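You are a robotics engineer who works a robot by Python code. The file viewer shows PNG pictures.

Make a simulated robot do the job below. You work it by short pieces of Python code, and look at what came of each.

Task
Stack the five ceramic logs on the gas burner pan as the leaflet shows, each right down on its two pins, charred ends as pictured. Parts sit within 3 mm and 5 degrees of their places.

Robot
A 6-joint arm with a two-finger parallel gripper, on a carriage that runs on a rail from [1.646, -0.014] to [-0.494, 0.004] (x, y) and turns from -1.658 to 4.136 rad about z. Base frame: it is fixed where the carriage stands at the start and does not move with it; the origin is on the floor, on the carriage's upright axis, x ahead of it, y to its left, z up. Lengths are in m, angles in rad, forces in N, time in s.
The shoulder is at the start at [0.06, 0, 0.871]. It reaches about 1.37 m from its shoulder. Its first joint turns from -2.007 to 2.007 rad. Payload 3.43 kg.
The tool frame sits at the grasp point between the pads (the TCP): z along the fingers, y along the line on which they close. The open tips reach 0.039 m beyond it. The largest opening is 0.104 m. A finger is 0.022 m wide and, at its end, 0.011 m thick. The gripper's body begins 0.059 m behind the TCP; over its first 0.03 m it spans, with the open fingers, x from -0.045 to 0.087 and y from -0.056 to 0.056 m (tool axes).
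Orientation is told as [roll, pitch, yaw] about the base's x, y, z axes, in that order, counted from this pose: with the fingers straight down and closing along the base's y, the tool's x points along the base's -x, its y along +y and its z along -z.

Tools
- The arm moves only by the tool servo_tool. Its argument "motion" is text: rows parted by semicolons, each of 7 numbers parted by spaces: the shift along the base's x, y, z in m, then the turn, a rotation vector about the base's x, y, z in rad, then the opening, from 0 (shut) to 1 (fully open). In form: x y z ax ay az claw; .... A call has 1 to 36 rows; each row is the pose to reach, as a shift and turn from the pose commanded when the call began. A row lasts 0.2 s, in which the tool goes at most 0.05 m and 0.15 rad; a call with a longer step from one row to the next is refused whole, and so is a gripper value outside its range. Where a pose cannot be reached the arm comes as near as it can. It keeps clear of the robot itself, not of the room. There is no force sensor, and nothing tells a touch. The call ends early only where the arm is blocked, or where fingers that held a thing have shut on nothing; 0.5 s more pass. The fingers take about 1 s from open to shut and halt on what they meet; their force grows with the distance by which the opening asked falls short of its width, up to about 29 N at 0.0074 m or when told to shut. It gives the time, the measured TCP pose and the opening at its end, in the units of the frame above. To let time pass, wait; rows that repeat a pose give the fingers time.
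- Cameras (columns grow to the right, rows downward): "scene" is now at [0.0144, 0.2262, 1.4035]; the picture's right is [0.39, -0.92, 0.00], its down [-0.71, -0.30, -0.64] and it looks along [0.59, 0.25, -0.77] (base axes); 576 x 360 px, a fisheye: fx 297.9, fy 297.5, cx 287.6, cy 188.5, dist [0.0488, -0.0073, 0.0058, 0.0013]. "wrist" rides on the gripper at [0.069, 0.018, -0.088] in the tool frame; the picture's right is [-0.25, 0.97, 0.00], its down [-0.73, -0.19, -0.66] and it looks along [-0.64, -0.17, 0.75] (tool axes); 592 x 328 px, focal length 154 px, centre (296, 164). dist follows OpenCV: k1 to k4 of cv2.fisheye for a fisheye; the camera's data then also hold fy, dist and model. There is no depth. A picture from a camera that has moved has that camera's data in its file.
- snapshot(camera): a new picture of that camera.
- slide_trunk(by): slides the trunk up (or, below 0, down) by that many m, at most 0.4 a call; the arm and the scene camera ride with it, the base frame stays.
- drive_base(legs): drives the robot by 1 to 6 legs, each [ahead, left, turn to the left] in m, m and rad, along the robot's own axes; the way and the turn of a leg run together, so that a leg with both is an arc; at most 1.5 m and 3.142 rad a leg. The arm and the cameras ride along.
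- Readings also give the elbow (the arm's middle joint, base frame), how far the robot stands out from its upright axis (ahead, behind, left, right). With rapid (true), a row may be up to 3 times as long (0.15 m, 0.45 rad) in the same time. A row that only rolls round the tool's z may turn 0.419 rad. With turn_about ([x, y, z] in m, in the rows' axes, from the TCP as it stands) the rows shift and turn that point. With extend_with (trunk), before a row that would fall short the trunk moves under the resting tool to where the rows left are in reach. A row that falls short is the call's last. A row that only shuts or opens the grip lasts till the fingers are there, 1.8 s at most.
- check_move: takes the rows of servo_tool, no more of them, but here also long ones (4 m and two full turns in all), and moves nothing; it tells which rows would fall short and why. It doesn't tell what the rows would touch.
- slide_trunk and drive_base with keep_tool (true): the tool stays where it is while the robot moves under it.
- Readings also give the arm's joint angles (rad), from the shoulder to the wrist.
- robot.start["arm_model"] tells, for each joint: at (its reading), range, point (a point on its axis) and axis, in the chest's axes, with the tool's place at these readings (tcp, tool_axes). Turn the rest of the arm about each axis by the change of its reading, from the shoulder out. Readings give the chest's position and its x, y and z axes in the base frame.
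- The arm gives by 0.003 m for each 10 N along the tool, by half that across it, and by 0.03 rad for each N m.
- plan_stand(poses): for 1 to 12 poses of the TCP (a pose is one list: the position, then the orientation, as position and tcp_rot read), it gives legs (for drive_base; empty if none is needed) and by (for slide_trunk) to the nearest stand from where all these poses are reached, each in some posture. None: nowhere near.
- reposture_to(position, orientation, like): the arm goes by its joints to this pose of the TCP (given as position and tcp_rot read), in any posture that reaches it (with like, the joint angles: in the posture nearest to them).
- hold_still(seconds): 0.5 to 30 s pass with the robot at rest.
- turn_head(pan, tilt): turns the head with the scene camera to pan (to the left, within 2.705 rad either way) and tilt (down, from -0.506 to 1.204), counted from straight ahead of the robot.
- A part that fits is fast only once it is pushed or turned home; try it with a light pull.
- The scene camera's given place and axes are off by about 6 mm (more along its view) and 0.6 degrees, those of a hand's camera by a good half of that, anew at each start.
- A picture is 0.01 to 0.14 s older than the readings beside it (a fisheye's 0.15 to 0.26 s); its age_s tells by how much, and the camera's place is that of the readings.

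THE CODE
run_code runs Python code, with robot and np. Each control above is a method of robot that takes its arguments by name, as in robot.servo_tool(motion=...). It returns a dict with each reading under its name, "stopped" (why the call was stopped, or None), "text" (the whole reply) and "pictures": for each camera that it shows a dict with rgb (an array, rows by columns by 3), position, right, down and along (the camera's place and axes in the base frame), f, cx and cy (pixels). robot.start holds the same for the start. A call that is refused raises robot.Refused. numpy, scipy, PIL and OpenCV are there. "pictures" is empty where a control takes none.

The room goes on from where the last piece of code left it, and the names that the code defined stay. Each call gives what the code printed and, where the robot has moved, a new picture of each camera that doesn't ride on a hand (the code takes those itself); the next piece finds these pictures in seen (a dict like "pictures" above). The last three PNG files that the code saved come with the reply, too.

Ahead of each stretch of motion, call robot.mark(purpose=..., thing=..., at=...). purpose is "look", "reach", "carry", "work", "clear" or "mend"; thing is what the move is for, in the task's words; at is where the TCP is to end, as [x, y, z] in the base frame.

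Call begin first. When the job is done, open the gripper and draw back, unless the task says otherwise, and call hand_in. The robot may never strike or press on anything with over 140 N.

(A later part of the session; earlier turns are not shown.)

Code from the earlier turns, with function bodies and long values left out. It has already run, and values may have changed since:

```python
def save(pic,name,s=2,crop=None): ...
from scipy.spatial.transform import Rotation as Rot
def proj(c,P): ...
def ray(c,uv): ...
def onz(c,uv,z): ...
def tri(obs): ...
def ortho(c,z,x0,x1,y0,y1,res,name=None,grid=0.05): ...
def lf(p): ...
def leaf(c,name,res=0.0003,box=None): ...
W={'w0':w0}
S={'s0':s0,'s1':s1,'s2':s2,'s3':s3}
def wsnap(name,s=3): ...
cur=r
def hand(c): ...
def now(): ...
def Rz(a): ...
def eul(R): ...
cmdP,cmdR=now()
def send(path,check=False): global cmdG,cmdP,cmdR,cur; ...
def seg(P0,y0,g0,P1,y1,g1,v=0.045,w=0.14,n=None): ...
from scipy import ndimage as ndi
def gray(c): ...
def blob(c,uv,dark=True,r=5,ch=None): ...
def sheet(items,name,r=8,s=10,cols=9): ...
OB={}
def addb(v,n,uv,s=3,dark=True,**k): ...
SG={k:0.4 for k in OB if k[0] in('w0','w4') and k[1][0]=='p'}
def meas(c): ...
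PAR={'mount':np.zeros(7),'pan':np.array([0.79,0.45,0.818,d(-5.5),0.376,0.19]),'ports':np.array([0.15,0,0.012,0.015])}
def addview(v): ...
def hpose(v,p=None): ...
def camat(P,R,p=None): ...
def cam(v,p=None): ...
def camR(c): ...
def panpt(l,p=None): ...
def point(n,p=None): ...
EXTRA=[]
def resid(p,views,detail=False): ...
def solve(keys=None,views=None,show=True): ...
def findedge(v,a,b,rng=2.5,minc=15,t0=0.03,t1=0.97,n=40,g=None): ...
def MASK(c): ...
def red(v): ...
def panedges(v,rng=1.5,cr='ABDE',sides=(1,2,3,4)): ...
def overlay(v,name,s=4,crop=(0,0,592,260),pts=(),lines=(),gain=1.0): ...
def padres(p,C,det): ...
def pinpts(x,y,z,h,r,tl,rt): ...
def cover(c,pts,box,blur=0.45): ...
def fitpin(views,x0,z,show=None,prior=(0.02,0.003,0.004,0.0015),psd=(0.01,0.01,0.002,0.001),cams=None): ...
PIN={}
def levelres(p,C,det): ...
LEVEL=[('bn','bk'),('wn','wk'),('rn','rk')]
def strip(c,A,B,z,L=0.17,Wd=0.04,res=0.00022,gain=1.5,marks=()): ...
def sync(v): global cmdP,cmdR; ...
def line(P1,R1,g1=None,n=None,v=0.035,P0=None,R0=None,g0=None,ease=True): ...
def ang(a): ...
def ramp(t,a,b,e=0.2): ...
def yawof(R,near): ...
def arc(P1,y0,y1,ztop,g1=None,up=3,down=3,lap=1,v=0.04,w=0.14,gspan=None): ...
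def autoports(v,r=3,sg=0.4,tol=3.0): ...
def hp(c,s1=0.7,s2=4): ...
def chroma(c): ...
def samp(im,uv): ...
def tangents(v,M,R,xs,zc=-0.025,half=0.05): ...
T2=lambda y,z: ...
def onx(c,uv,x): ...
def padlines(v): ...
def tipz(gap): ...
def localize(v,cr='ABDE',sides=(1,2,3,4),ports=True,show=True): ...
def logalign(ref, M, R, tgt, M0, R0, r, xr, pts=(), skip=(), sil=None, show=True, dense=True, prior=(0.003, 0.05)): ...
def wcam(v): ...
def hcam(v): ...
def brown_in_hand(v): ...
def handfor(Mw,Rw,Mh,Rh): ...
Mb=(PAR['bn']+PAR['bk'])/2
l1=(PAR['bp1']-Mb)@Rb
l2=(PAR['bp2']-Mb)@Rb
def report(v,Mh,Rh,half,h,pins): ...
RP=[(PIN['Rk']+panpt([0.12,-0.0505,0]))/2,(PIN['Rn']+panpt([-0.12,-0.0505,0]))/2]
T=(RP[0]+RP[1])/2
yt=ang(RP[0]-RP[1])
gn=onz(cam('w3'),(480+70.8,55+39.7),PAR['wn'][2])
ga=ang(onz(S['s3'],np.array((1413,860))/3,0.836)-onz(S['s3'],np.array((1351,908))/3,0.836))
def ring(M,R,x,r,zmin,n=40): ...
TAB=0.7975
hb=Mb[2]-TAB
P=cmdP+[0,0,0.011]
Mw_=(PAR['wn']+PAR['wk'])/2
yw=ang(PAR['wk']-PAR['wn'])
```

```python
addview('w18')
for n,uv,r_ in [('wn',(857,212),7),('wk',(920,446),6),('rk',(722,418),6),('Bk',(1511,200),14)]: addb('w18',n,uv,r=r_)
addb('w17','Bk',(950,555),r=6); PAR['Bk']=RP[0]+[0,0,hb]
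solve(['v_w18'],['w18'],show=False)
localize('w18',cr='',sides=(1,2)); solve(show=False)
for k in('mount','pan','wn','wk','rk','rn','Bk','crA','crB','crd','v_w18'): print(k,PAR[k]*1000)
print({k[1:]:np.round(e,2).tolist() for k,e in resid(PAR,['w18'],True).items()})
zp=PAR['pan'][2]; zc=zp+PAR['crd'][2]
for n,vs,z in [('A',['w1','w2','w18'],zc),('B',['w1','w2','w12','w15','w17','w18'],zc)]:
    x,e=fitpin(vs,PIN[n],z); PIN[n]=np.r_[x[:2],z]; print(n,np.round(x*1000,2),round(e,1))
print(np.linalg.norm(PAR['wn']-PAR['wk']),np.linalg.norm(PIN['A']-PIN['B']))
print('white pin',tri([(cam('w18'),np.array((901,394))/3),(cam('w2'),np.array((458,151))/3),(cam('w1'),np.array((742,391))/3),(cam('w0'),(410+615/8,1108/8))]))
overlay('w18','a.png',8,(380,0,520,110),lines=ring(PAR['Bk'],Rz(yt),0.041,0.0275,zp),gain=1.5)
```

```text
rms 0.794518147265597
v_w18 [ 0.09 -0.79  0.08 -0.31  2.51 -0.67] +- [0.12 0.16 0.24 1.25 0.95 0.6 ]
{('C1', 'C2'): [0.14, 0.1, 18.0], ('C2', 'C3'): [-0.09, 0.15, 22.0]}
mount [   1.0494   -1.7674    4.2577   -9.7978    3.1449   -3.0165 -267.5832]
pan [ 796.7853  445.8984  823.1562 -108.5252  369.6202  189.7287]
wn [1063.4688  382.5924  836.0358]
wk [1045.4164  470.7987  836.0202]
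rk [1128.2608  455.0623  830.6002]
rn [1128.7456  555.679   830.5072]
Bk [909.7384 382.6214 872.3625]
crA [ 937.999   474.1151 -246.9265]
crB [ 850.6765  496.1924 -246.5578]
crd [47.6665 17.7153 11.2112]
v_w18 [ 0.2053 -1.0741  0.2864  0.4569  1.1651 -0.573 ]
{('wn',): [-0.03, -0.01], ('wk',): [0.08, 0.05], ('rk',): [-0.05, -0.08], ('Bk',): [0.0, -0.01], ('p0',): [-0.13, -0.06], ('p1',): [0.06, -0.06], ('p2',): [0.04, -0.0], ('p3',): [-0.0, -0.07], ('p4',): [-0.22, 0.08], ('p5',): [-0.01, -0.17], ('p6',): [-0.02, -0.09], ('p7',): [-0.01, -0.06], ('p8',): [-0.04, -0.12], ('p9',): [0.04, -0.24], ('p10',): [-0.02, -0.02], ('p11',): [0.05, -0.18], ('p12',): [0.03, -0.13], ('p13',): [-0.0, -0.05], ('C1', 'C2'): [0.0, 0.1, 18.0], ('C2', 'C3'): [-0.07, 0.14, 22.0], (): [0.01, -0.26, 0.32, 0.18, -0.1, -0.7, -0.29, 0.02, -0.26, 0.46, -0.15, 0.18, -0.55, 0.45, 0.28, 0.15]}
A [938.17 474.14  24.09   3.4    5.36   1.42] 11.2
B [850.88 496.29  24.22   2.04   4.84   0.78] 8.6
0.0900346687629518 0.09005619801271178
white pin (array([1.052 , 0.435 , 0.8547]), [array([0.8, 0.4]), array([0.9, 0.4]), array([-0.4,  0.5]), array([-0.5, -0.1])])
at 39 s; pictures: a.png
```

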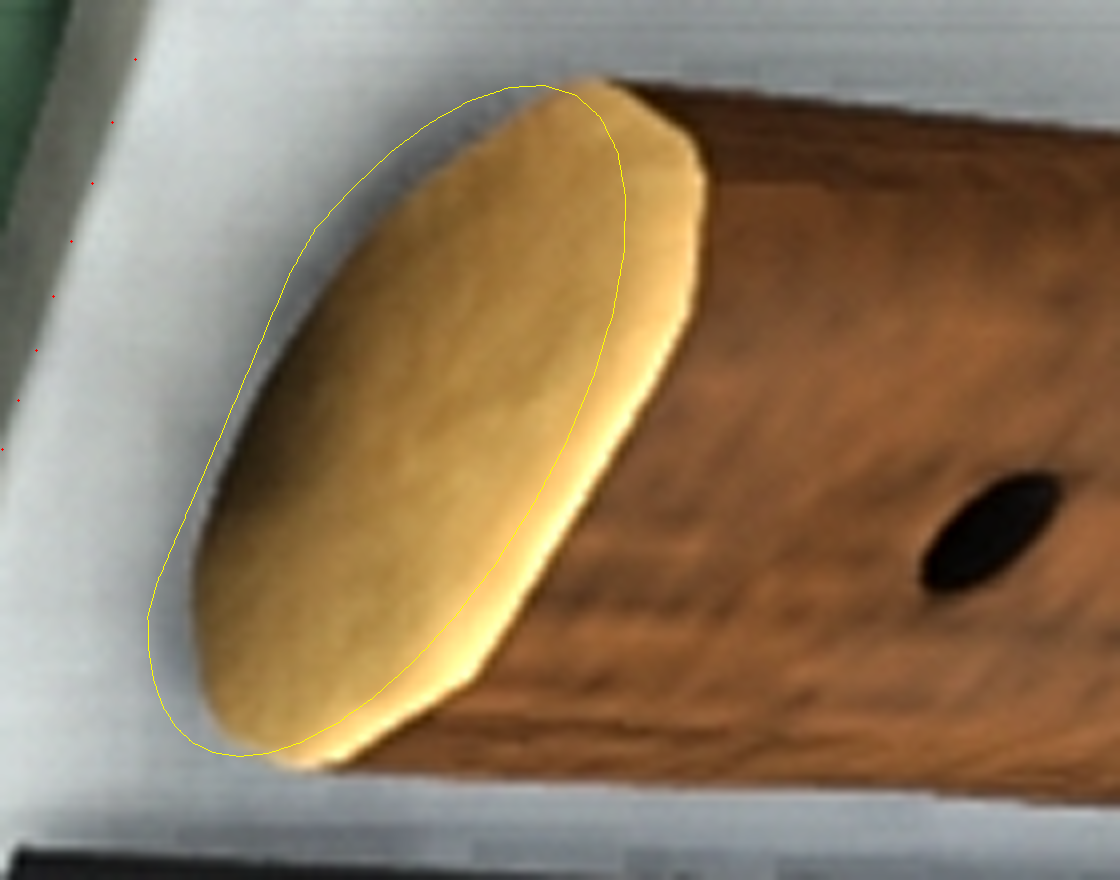

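```python
c=cam('w18'); Rr=Rz(yt); cl=dict(c); cl['position']=(c['position']-PAR['Bk'])@Rr; cl['R']=c['R']@Rr
tp=[onz(cl,(380+u/8,v/8),0) for u,v in[(690,320),(475,675)]]; print(tp)
for u,v in [(705,170),(590,77),(430,180),(330,290),(215,500),(195,650),(290,768)]: print(np.round(onx(cl,(380+u/8,v/8),np.mean(tp,0)[0])*1000,1))
Mw_=(PAR['wn']+PAR['wk'])/2; yw=ang(PAR['wk']-PAR['wn']); hw=Mw_[2]-TAB
G=np.r_[Mw_[:2],0.8335]; print(G,G[2]+tipz(0.058))
sync('w18')
send(line(G,Rz(yw),0.55,n=4)); wsnap('w19',0)
send([(cmdP,cmdR,0.0)]); wsnap('w20')
```

```text
[array([ 0.0372, -0.0126,  0.    ]), array([0.0372, 0.0131, 0.    ])]
[ 37.2 -21.6  -6.9]
[ 37.2 -28.  -24.6]
[ 37.2 -21.9 -39.2]
[ 37.2 -13.4 -47.2]
[ 37.2   6.1 -51.1]
[ 37.2  20.4 -41.9]
[ 37.2  26.4 -16.5]
[1.0544 0.4267 0.8335] 0.803148
stopped None | pos [1.0542 0.4252 0.8333] camP [1.0539 0.4237 0.834 ] err mm [-0.5  -3.03  0.5 ] rot err mrad [-0.4 -5.5 -0.3] gap 0.0579 q [0.154, 0.826, 0.0, 1.731, -0.005, 0.581, -1.278]
stopped None | pos [1.0542 0.4253 0.833 ] camP [1.0539 0.4238 0.8337] err mm [-0.52 -2.93  0.2 ] rot err mrad [-0.4 -5.5 -0.1] gap 0.0431 q [0.154, 0.826, 0.0, 1.731, -0.005, 0.579, -1.278]
at 41 s; pictures: scene, w20.png
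```

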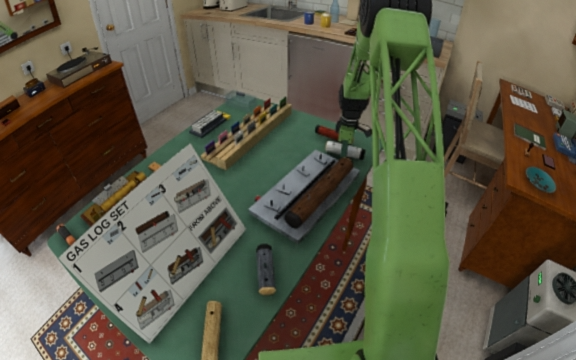

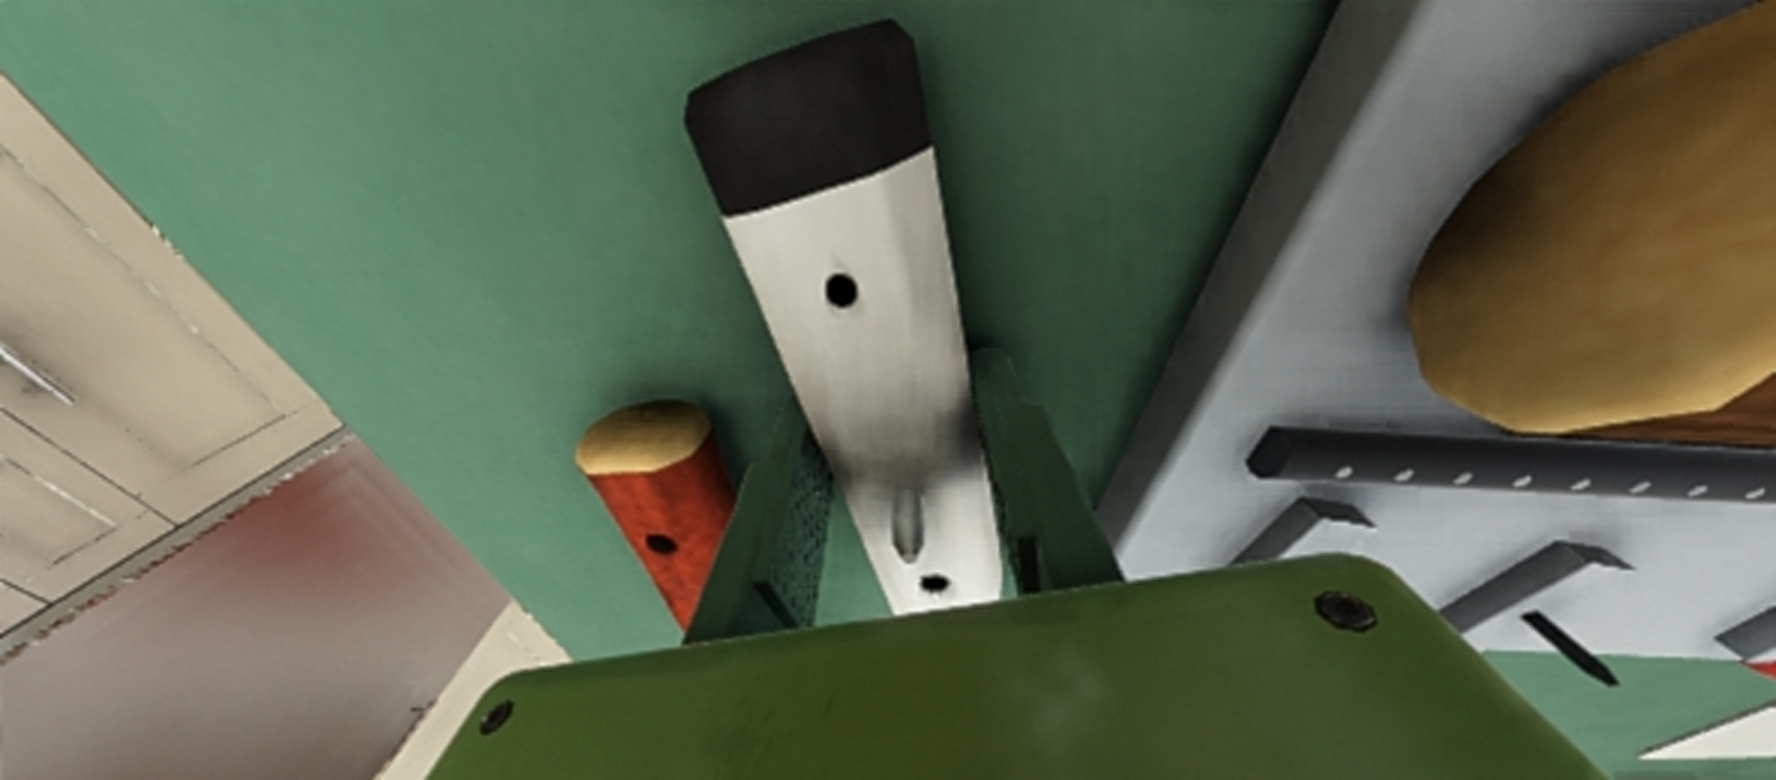

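```python
addview('w19')
for n,r_ in [('wn',10),('wk',8),('rk',8)]: addb('w19',n,proj(cam('w19'),PAR[n])[0],s=1,r=r_)
solve(['v_w19'],['w19'],show=False); localize('w19',cr='',sides=(1,2)); solve(show=False)
print({k[1:]:np.round(e,2).tolist() for k,e in resid(PAR,['w19'],True).items()})
def inhand(v,ref,hp_,hm,r,dense=True,skip=(),sil=None,xr=None):
    M=(PAR[hp_]+PAR[hm])/2; R=Rz(ang(PAR[hp_]-PAR[hm])); half=np.linalg.norm(PAR[hp_]-PAR[hm])/2
    P_,R_=hpose(ref); M0=(M-P_)@R_; R0=R_.T@R; c=hcam(v); pts=[]
    for s in(1,-1):
        l=np.array([s*half,0,0]); q=proj(c,M0+R0@l)[0]
        if q[1]<197: pts.append((l,blob(W[v],q,r=10)))
    return logalign(wcam(ref),M,R,c,M0,R0,r,xr or (-half-0.02,0.03),pts=pts,skip=skip,dense=dense,sil=sil,prior=(0.002,0.015))
Mh,Rh=inhand('w20','w19','wk','wn',0.0205); print(Mh*1000,eul(Rh)*1000)
WP=[(PIN['A']+np.r_[PAR['crA'][:2],zc])/2,(PIN['B']+np.r_[PAR['crB'][:2],zc])/2]
T=(WP[0]+WP[1])/2; yt=ang(WP[0]-WP[1]); Pt,Rt=handfor(T+[0,0,hw],Rz(yt),Mh,Rh); print(Pt,eul(Rt))
robot.mark(purpose='carry',thing='white front log',at=Pt.round(4).tolist())
sync('w19')
send(arc(Pt+[0,0,0.032],yw,yawof(Rt,0),0.928,up=5,down=3,lap=1,w=0.13)); wsnap('w21')
```

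```text
rms 0.7282230328433337
v_w19 [ 0.41  0.63 -0.16  0.61  0.94  0.09] +- [0.08 0.1  0.14 1.27 0.74 0.69]
{('C2', 'C3'): [-0.05, 0.18, 8.0]}
{('wn',): [0.0, 0.07], ('wk',): [0.02, 0.06], ('rk',): [-0.01, -0.08], ('p0',): [-0.05, -0.03], ('p1',): [-0.16, 0.02], ('p2',): [-0.19, -0.79], ('p3',): [0.05, -0.01], ('p4',): [0.05, -0.08], ('p5',): [0.11, -0.03], ('p6',): [0.03, -0.08], ('p7',): [-0.03, -0.07], ('C2', 'C3'): [-0.04, 0.18, 8.0], (): [0.01, -0.23, 0.33, 0.2, -0.09, -0.66, -0.27, 0.06, -0.28, 0.44, -0.15, 0.16, -0.55, 0.42, 0.29, 0.13]}
dx [-0.02  0.04  0.08] mm [-6.3  0.5  0.1] mrad; sd [0.03 0.02 0.1  4.96 2.11 0.55] tex corr 0.99 sil 19 0.17 pts [-0.08 -0.19  0.03  0.08  0.  ]
[ 1.5997 -0.2802  2.4981] [-1.8629 -0.3828 -0.1995]
[0.8929 0.4858 0.8704] [ 0.0019  0.0004 -0.2482]
stopped None | pos [0.8923 0.4861 0.9005] camP [0.8929 0.4866 0.9006] err mm [-0.05  0.75 -1.76] rot err mrad [-0.5  6.1  1.4] gap 0.0431 q [-0.023, 0.658, 0.0, 1.955, 0.005, 0.532, 0.913]
at 46 s; pictures: scene, w21.png
```

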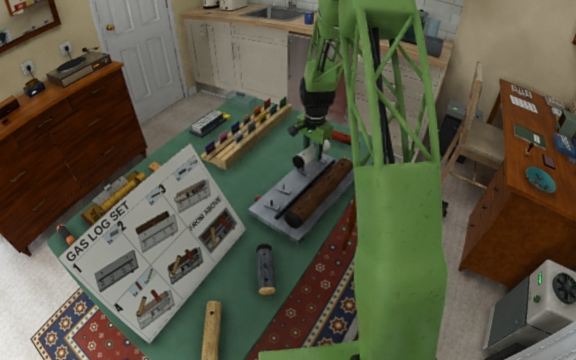

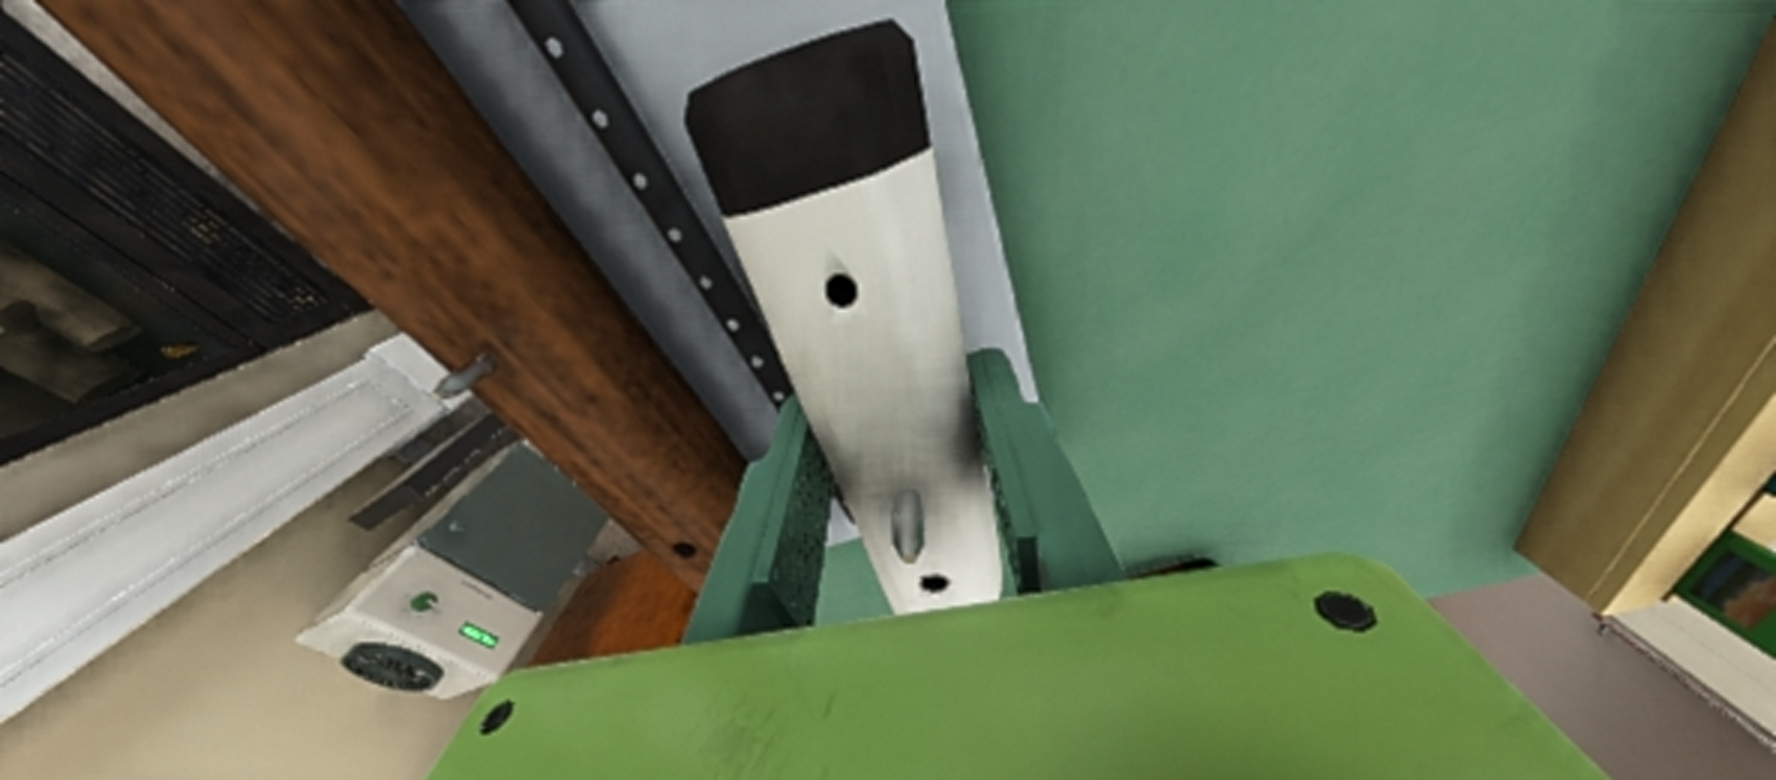

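```python
def manports(v,uvs,r=5,sg=0.35):
    for uv in uvs:
        b=blob(W[v],np.array(uv)/3,False,r=r); q=[np.linalg.norm(proj(cam(v),point('p%d'%j))[0]-b) for j in range(21)]; j=int(np.argmin(q))
        OB[(v,'p%d'%j)]=b; SG[(v,'p%d'%j)]=sg
def res_of(v): print({k[1:]:np.round(e,2).tolist() for k,e in resid(PAR,[v],True).items() if k[0]==v})
addview('w21'); manports('w21',[(555,46),(601,118),(640,180),(675,234),(706,282),(733,324),(757,362),(779,396)]); addb('w21','Bk',(685,549),r=6)
solve(['v_w21'],['w21'],show=False); findedge('w21','C2','C3',rng=1.5,g=red('w21'),minc=18,t0=0.15); solve(['v_w21'],['w21']); res_of('w21')
for v in('w20','w21'): print(blob(W[v],(842/3,291/3),r=10),blob(W[v],(934/3,582/3),r=10))
Rh=Rot.from_euler('xyz',[0.002,0,-0.0002]).as_matrix()
report('w21',Mh,Rh,0.045,hw,WP)
```

```text
rms 0.6235444625052552
v_w21 [ 0.05  0.48  0.33  0.01 -0.19 -0.77] +- [0.15 0.14 0.19 1.41 1.38 1.2 ]
{('p11',): [0.03, -0.1], ('p10',): [0.06, -0.0], ('p9',): [0.01, -0.07], ('p8',): [0.09, -0.02], ('p7',): [0.01, -0.07], ('p6',): [-0.0, -0.03], ('p5',): [-0.01, 0.18], ('p4',): [0.02, 0.09], ('Bk',): [-0.04, 0.05], ('C2', 'C3'): [0.0, 0.06, 10.0]}
[280.5238  96.9745] [311.5752 194.5884]
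[280.4464  96.8108] [311.4711 194.5141]
hand [0.8926 0.4868 0.9009] log rpy [-0.0003  0.0043 -0.2478] hole-pin mm [array([-0.46,  1.06, 30.3 ]), array([-0.42,  1.  , 30.69])]
at 46 s; pictures: none, as the robot has not moved
```

```python
def quickloc(v,pts=(),t0=0.15,t1=0.97):
    addview(v)
    for it in range(2):
        autoports(v,r=5,tol=3.0 if it==0 else 1.0,sg=0.35)
        for n in pts:
            q=proj(cam(v),PAR[n])[0]
            if 5<q[0]<587 and 5<q[1]<320 and not MASK(W[v])[int(q[1]),int(q[0])]:
                addb(v,n,q,s=1,r=7)
                if np.linalg.norm(OB[(v,n)]-q)>3: OB.pop((v,n))
        findedge(v,'C2','C3',rng=2.5 if it==0 else 1.2,g=red(v),minc=18,t0=t0,t1=t1); solve(['v_'+v],[v],show=False)
def meanpose(c): return meas(c)
Pt,Rt=handfor(T+[0,0,hw],Rz(yt),Mh,Rh)
sync('w21')
P1=Pt+[0,0,0.026]
send(line(P1,Rt,n=2)+line(Pt+[0,0,0.016],Rt,P0=P1,R0=Rt,n=3,ease=False)); wsnap('w22',0); quickloc('w22',['Bk']); report('w22',Mh,Rh,0.045,hw,WP)
b=blob(W['w22'],(280.5,96.8),r=10); print(b)
if abs(hpose('w22')[0][2]-cmdP[2])<0.0017 and np.linalg.norm(b-[280.45,96.8])<1:
    send(line(Pt+[0,0,-0.0015],Rt,n=4)); wsnap('w23'); quickloc('w23',['Bk']); res_of('w23'); report('w23',Mh,Rh,0.045,hw,WP); print(blob(W['w23'],(280.5,96.8),r=10))
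```

```text
stopped None | pos [0.894  0.4855 0.887 ] camP [0.8938 0.485  0.8866] err mm [ 0.93 -0.86  0.22] rot err mrad [3.3 4.8 1.7] gap 0.0431 q [-0.021, 0.674, 0.0, 1.962, 0.005, 0.51, 0.909]
hand [0.893  0.4854 0.8872] log rpy [ 0.0017  0.0047 -0.2476] hole-pin mm [array([-0.03, -0.23, 16.59]), array([-0.  , -0.31, 17.01])]
[280.4434  96.8035]
stopped None | pos [0.8926 0.4846 0.8698] camP [0.8932 0.4831 0.8708] err mm [ 0.29 -2.68  1.88] rot err mrad [2.4 2.8 1. ] gap 0.0431 q [-0.021, 0.695, 0.0, 1.97, 0.005, 0.48, 0.909]
{('p7',): [0.04, 0.03], ('p9',): [-0.03, -0.09], ('p10',): [-0.01, -0.16], ('p11',): [0.04, 0.06], ('C2', 'C3'): [-0.0, 0.09, 9.0]}
hand [0.8924 0.485  0.8701] log rpy [ 0.001   0.0029 -0.2479] hole-pin mm [array([-0.67, -0.74, -0.41]), array([-0.63, -0.79, -0.14])]
[280.433   96.8081]
at 49 s; pictures: scene, w23.png
```

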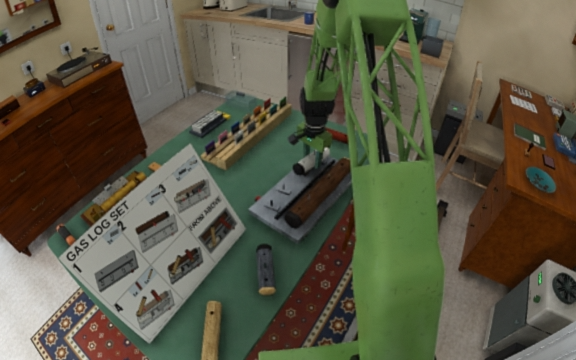

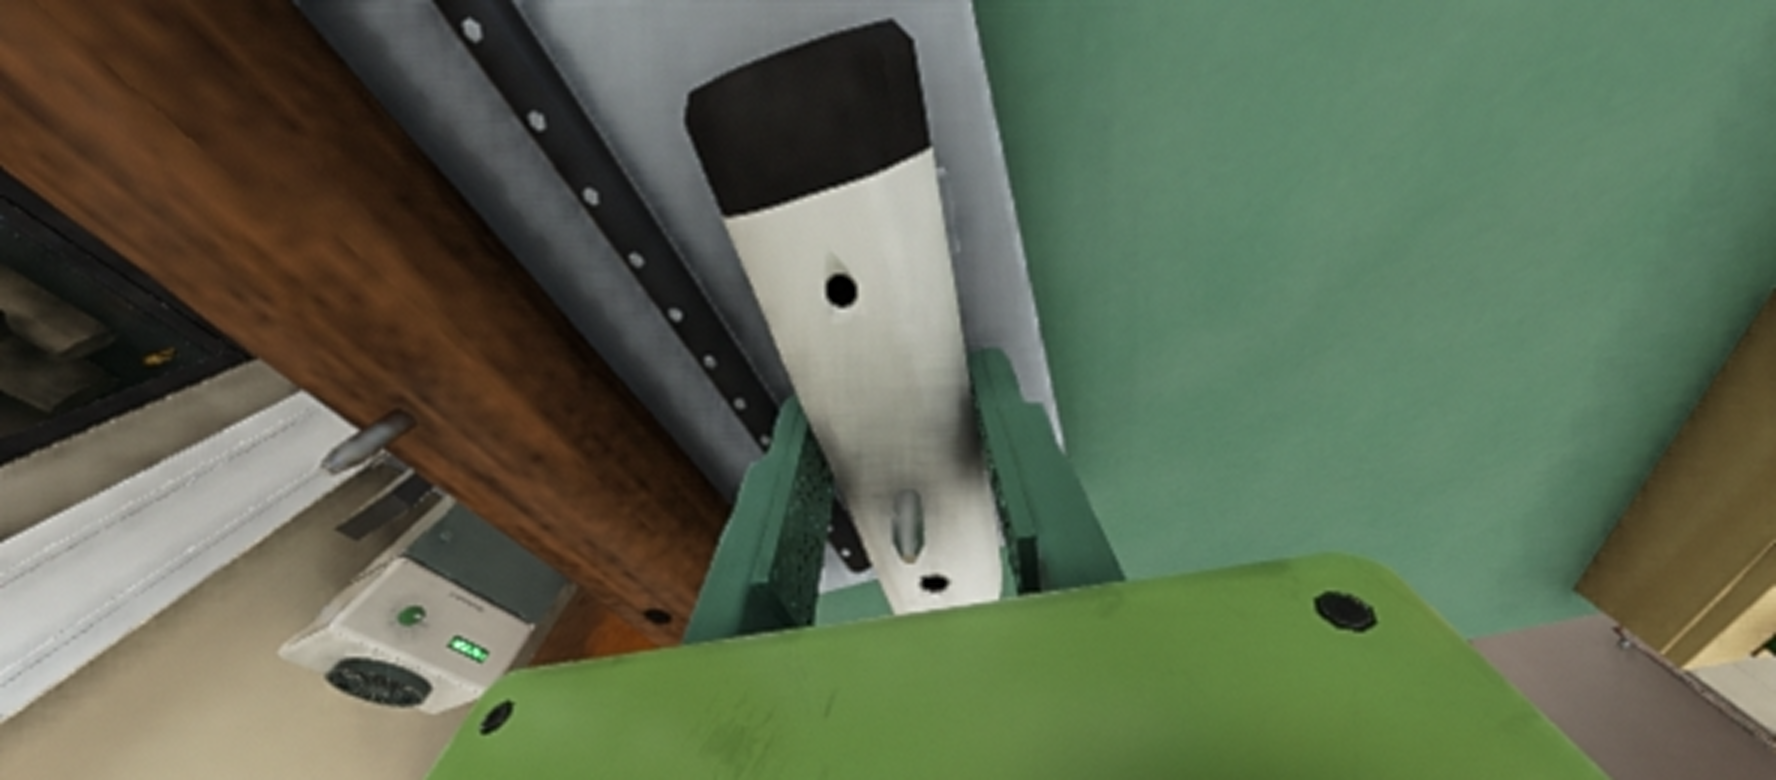

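```python
robot.mark(purpose='clear',thing='white front log',at=[0.893,0.485,0.955])
P=cmdP.copy()
send([(P,cmdR,0.56)]+line(P+[0,0,0.086],cmdR,0.56,P0=P,g0=0.56,n=3,ease=False))
wsnap('w24')
robot.mark(purpose='reach',thing='grey front log',at=[0.482,0.400,0.8335])
h=cur['robot x, y, heading'][2]; dl=Rz(-h)@[-0.47,0.47*0.018/2.14,0]
cur=robot.drive_base(legs=[[float(dl[0]),float(dl[1]),0.0]]); print(cur['text'])
wsnap('w25')
```

```text
stopped None | pos [0.8914 0.4855 0.954 ] camP [0.8931 0.486  0.9548] err mm [ 0.23  0.2  -0.05] rot err mrad [2.1 3.4 1. ] gap 0.058 q [-0.023, 0.595, 0.0, 1.927, 0.003, 0.621, 0.913]
time_s: 53.1
position: [0.418, 0.4869, 0.9538]
tcp_rot: [-0.001, 0.004, -0.255]
finger_gap: 0.058
joint angles: [-0.023, 0.595, 0.0, 1.927, 0.003, 0.623, 0.913]
elbow: [0.1795, 0.2995, 1.5171]
trunk travel left (down, up): [-0.587, 0.403]
robot x, y, heading: [-0.206, 0.0026, 0.641]
stands out: [1.739, 0.495, 0.421, 1.364]
chest position: [-0.2041, 0.0024, 0.9723]
chest axes: [[0.802, 0.5973, -0.0003], [-0.5973, 0.802, -0.0001], [0.0001, 0.0003, 1.0]]
head pan, tilt: [-0.099, 0.798]
at 53 s; pictures: scene, w24.png, w25.png
```

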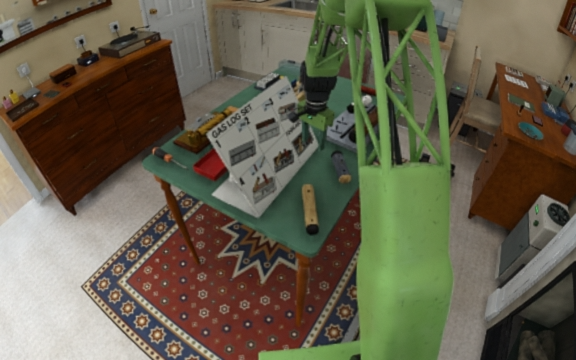

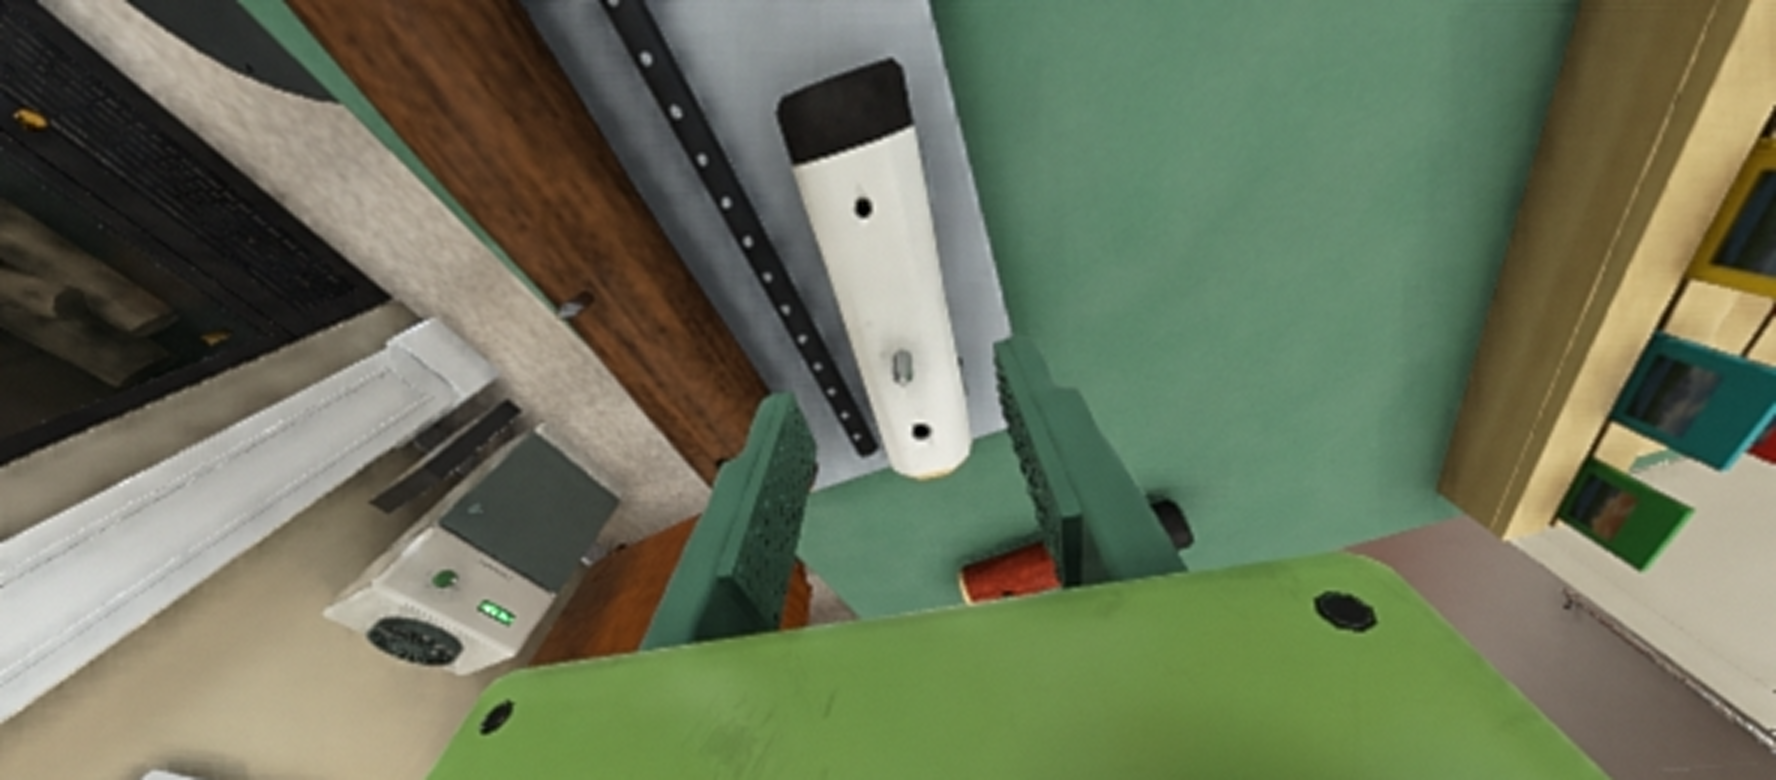

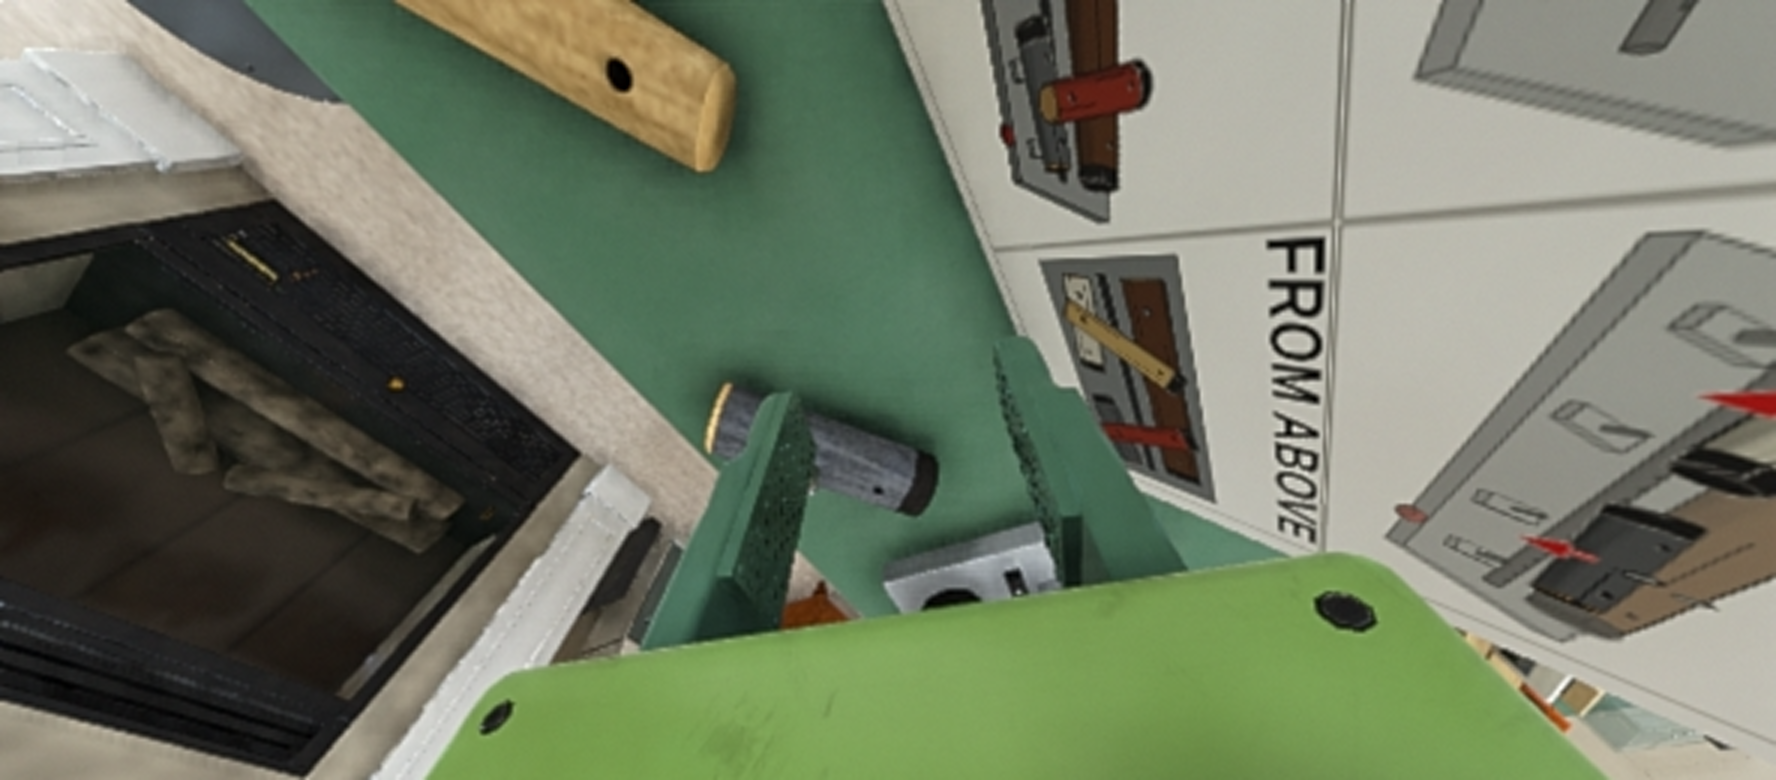

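```python
addview('w25'); sync('w25')
g1=onz(cam('w25'),blob(W['w25'],(878/3,491/3)),0.836); print(g1,gn, onz(cam('w25'),blob(W['w25'],(619/3,74/3),r=10),0.8305),onz(cam('w3'),blob(W['w3'],(1728/3,460/3),r=7),0.8305))
Mg=gn-0.038*np.array([np.cos(ga),np.sin(ga),0])
send(arc([Mg[0],Mg[1],0.903],-0.255,ga,0.945,g1=0.58,up=0,down=3,lap=3)); wsnap('w26')
```

```text
[0.5103 0.4235 0.836 ] [0.5114 0.4234 0.8362] [0.3048 0.4378 0.8305] [0.3052 0.4373 0.8305]
stopped None | pos [0.4815 0.3985 0.905 ] camP [0.4821 0.3997 0.9046] err mm [0.42 0.03 1.57] rot err mrad [1.1 0.9 1.5] gap 0.0611 q [0.124, 0.656, 0.0, 1.946, 0.003, 0.541, -0.162]
at 55 s; pictures: scene, w26.png
```

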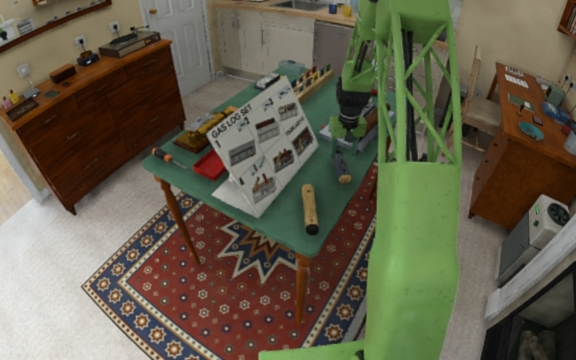

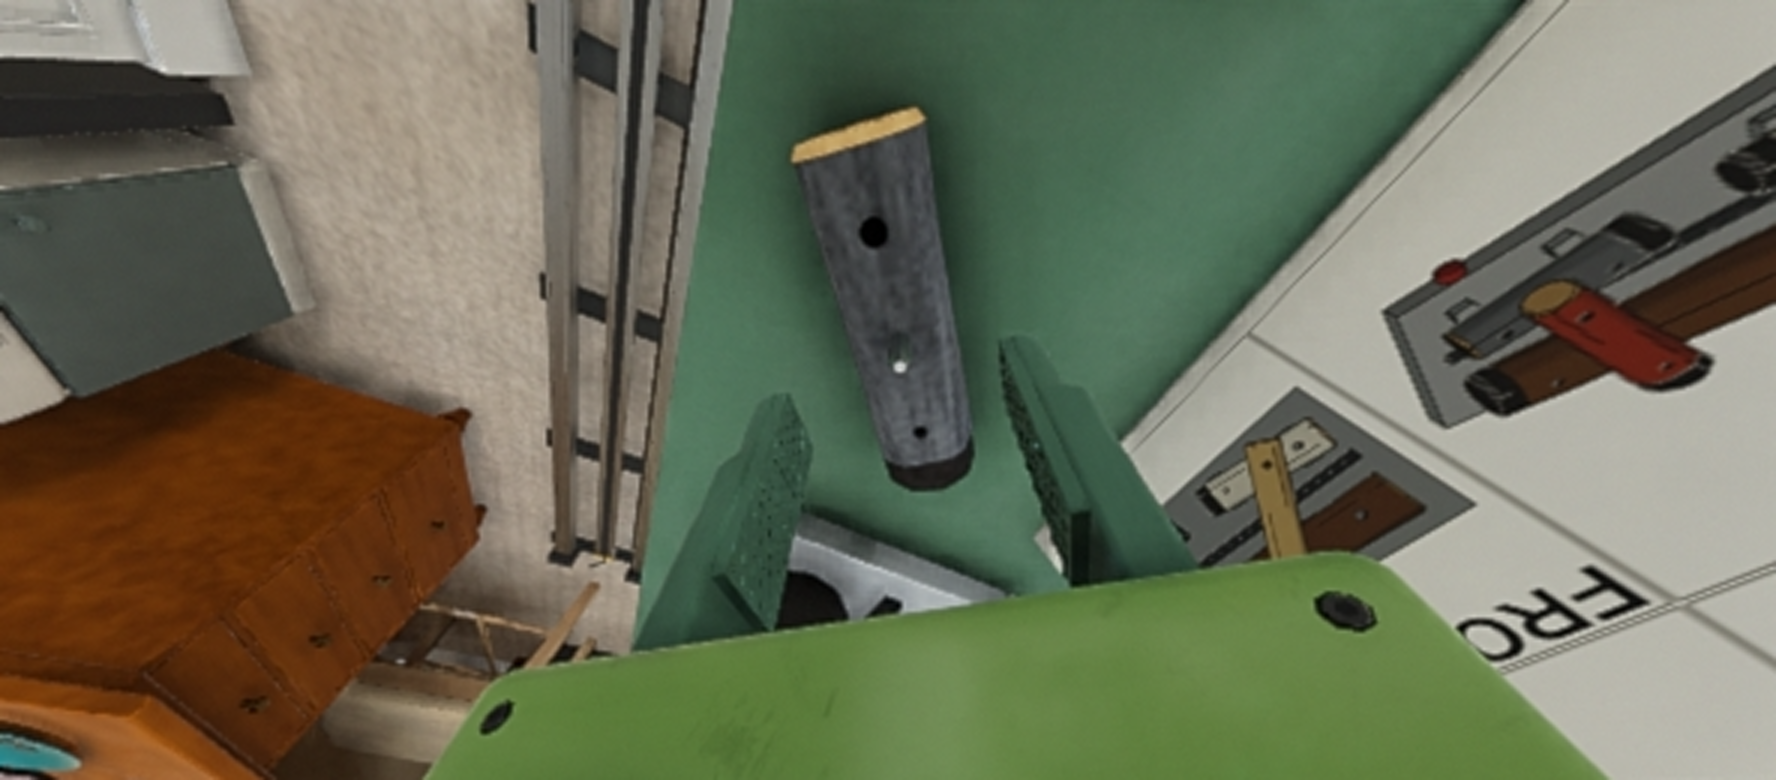

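```python
addview('w26')
addb('w26','gk',(874,232),r=9); addb('w26','gn',(921,432)); addb('w25','gn',(878,491)); addb('w3','gn',(1652,284),r=6); addb('w26','gp',(900,366),dark=False,r=5)
for n in('gk','gn'): PAR[n]=onz(cam('w26'),OB[('w26',n)],0.836)
PAR['gp']=onz(cam('w26'),OB[('w26','gp')],0.855); LEVEL.append(('gk','gn'))
print(PAR['gk'],PAR['gn'],PAR['gp'],np.linalg.norm(PAR['gk']-PAR['gn']),np.linalg.norm(PIN['D']-PIN['E']))
Mg=(PAR['gk']+PAR['gn'])/2; yg=ang(PAR['gn']-PAR['gk'])
sync('w26')
send(line(np.r_[Mg[:2],0.8335],Rz(yg),0.55,n=4)); wsnap('w27',0)
send([(cmdP,cmdR,0.0)]); wsnap('w28')
```

```text
[0.4509 0.3771 0.836 ] [0.5114 0.4233 0.836 ] [0.4801 0.3993 0.855 ] 0.07611198704850511 0.07627658290755739
stopped None | pos [0.4788 0.4022 0.8335] camP [0.4786 0.4009 0.833 ] err mm [-2.57  0.73 -0.45] rot err mrad [-0.7  3.5  1. ] gap 0.058 q [0.12, 0.745, 0.0, 1.972, 0.002, 0.428, -0.134]
stopped None | pos [0.4791 0.4017 0.8331] camP [0.479  0.4005 0.8326] err mm [-2.19  0.25 -0.86] rot err mrad [-0.7  3.7  1.3] gap 0.0433 q [0.122, 0.747, 0.0, 1.972, 0.002, 0.428, -0.136]
at 57 s; pictures: scene, w28.png
```

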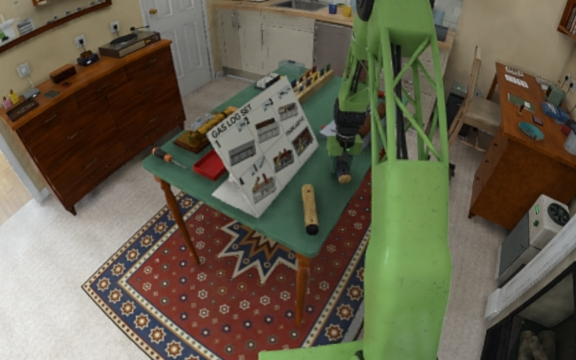

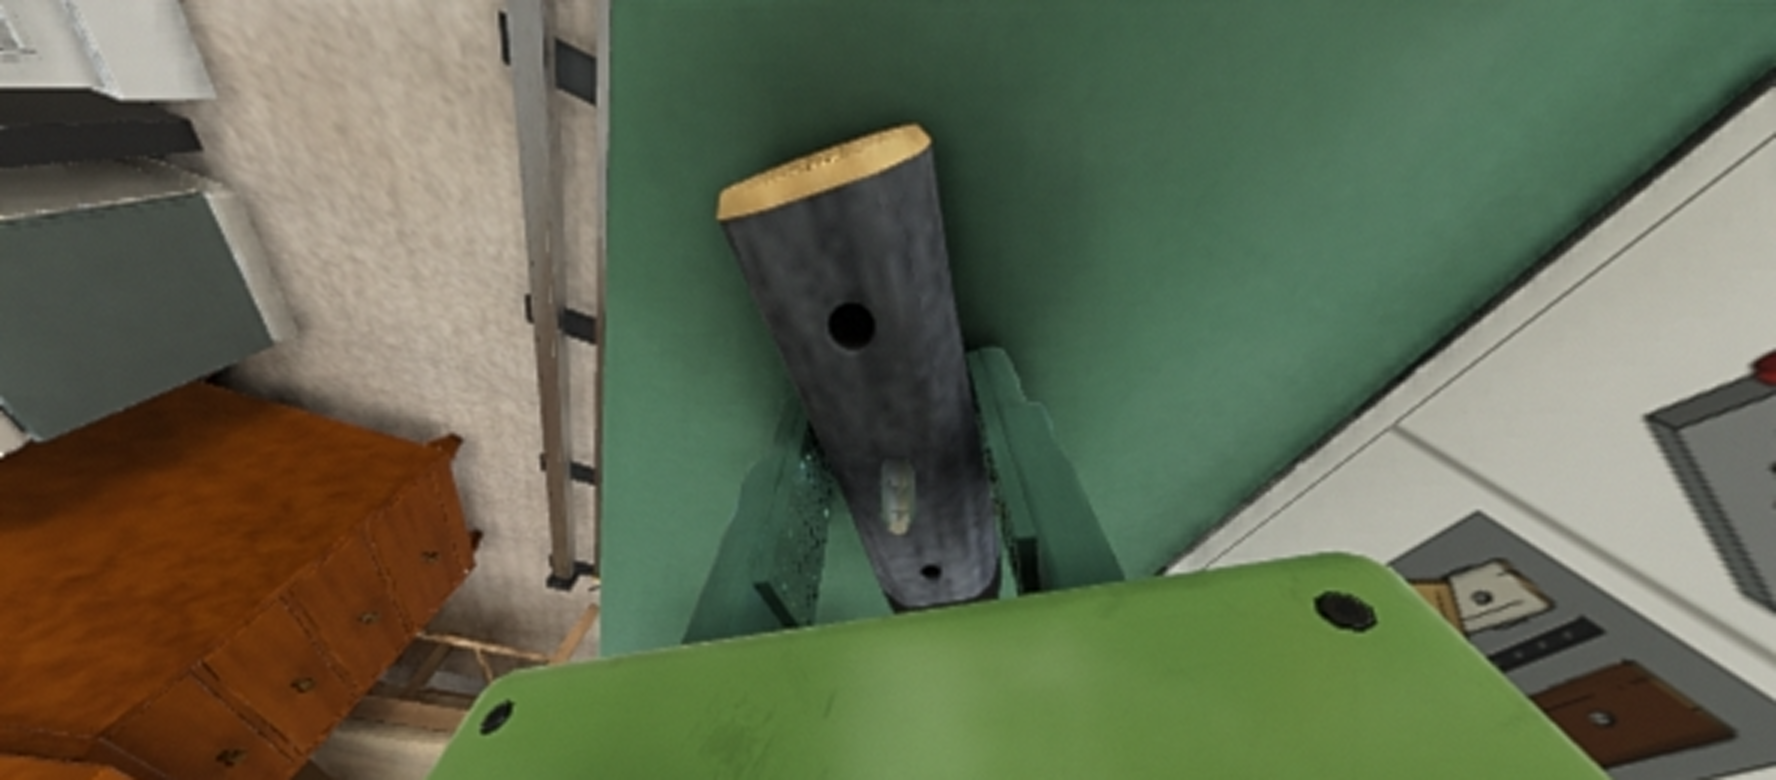

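```python
def darkest(v,uv,r=6):
    g=ndi.gaussian_filter(gray(W[v]),1.0); u,w_=int(uv[0]),int(uv[1]); p=g[max(w_-r,0):w_+r+1,u-r:u+r+1]; i=np.unravel_index(p.argmin(),p.shape); return np.array([u-r+i[1]+.5,max(w_-r,0)+i[0]+.5])
addview('w27')
for n,r_ in [('gk',13),('gn',6)]: addb('w27',n,darkest('w27',proj(cam('w27'),PAR[n])[0],4),s=1,r=r_)
def zprior(p,C,det): return np.array([(p[a][2]-p[b][2])/0.0003 for a,b in ZEQ])
ZEQ=[('gk','wk')]; EXTRA.append(zprior)
solve(['gk','gn','v_w25','v_w26','v_w27'],['w3','w25','w26','w27']); res_of('w27'); print(np.linalg.norm(PAR['gk']-PAR['gn']))
def inhand(v,ref,hp_,hm,r,dense=True,skip=(),sil=None,xr=None,rs=(7,13),pr=0.03):
    M=(PAR[hp_]+PAR[hm])/2; R=Rz(ang(PAR[hp_]-PAR[hm])); half=np.linalg.norm(PAR[hp_]-PAR[hm])/2
    P_,R_=hpose(ref); M0=(M-P_)@R_; M0[1]=0; R0=R_.T@R; c=hcam(v); pts=[]
    for s,r_ in zip((1,-1),rs):
        l=np.array([s*half,0,0]); q=proj(c,M0+R0@l)[0]
        if q[1]<197: pts.append((l,blob(W[v],darkest(v,q,3),r=r_)))
    return logalign(wcam(ref),M,R,c,M0,R0,r,xr or (-half-0.02,0.03),pts=pts,skip=skip,dense=dense,sil=sil,prior=(0.002,pr))
skg=[((-0.001,0,0),(-0.001,0,0.019),0.006)]
Mh,Rh=inhand('w28','w27','gn','gk',0.0205,skip=skg); print(Mh*1000,eul(Rh)*1000)
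zc=PAR['pan'][2]+PAR['crd'][2]
for n,vs in [('D',['w2','w3','w7','w8','w17','w18']),('E',['w3','w7','w11'])]:
    x,e=fitpin(vs,PIN[n],zc); PIN[n]=np.r_[x[:2],zc]; print(n,np.round(x*1000,2),round(e,1),PAR['cr'+n])
GP=[(PIN['D']+np.r_[PAR['crD'][:2],zc])/2,(PIN['E']+np.r_[PAR['crE'][:2],zc])/2]
T=(GP[0]+GP[1])/2; yt=ang(GP[0]-GP[1]); Pt,Rt=handfor(T+[0,0,hw],Rz(yt),Mh,Rh); print(Pt,eul(Rt))
robot.mark(purpose='carry',thing='grey front log',at=Pt.round(4).tolist())
sync('w27')
send(arc(Pt+[0,0,0.032],yg,yawof(Rt,0),0.928,up=5,down=3,lap=2,w=0.13,v=0.035)); wsnap('w29')
```

```text
rms 0.5230770741573502
gk [450.68 377.02 836.1 ] +- [0.26 0.23 0.25]
gn [511.09 423.33 836.3 ] +- [0.26 0.16 0.2 ]
v_w25 [ 0.41 -0.07  0.32 -0.17 -0.47  0.11] +- [0.49 0.41 0.54 1.45 1.47 1.47]
v_w26 [-0.17 -0.04  0.19  0.01  0.14  0.21] +- [0.28 0.21 0.51 1.48 1.49 1.45]
v_w27 [ 0.73 -0.91 -0.53 -0.13  0.21 -0.3 ] +- [0.34 0.24 0.45 1.5  1.5  1.44]
{('gk',): [0.02, 0.05], ('gn',): [-0.13, -0.09]}
0.07610961414696306
dx [-0.04 -0.02  0.26] mm [ 3.   5.2 -0.5] mrad; sd [0.1  0.05 0.2  5.77 4.89 1.33] tex corr 0.99 sil 15 0.09 pts [-0.3  -0.57 -0.    0.05  0.  ]
[ 0.8113 -0.0167  3.7312] [1.2542 1.1737 1.0038]
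D [741.38 506.19  24.1    2.06   5.17   0.88] 10.0 [0.7414 0.5062 0.0654]
E [665.12 500.96  23.54   3.46   5.35   1.22] 17.0 [0.6658 0.5011 0.0722]
[0.7026 0.5036 0.8693] [-0.0013 -0.0012  0.0672]
stopped None | pos [0.7039 0.5046 0.9022] camP [0.7038 0.5037 0.9011] err mm [ 1.18  0.08 -0.12] rot err mrad [-2.4 -4.3 -1.8] gap 0.0433 q [0.143, 0.927, 0.0, 1.274, -0.005, 0.937, 0.435]
at 60 s; pictures: scene, w29.png
```

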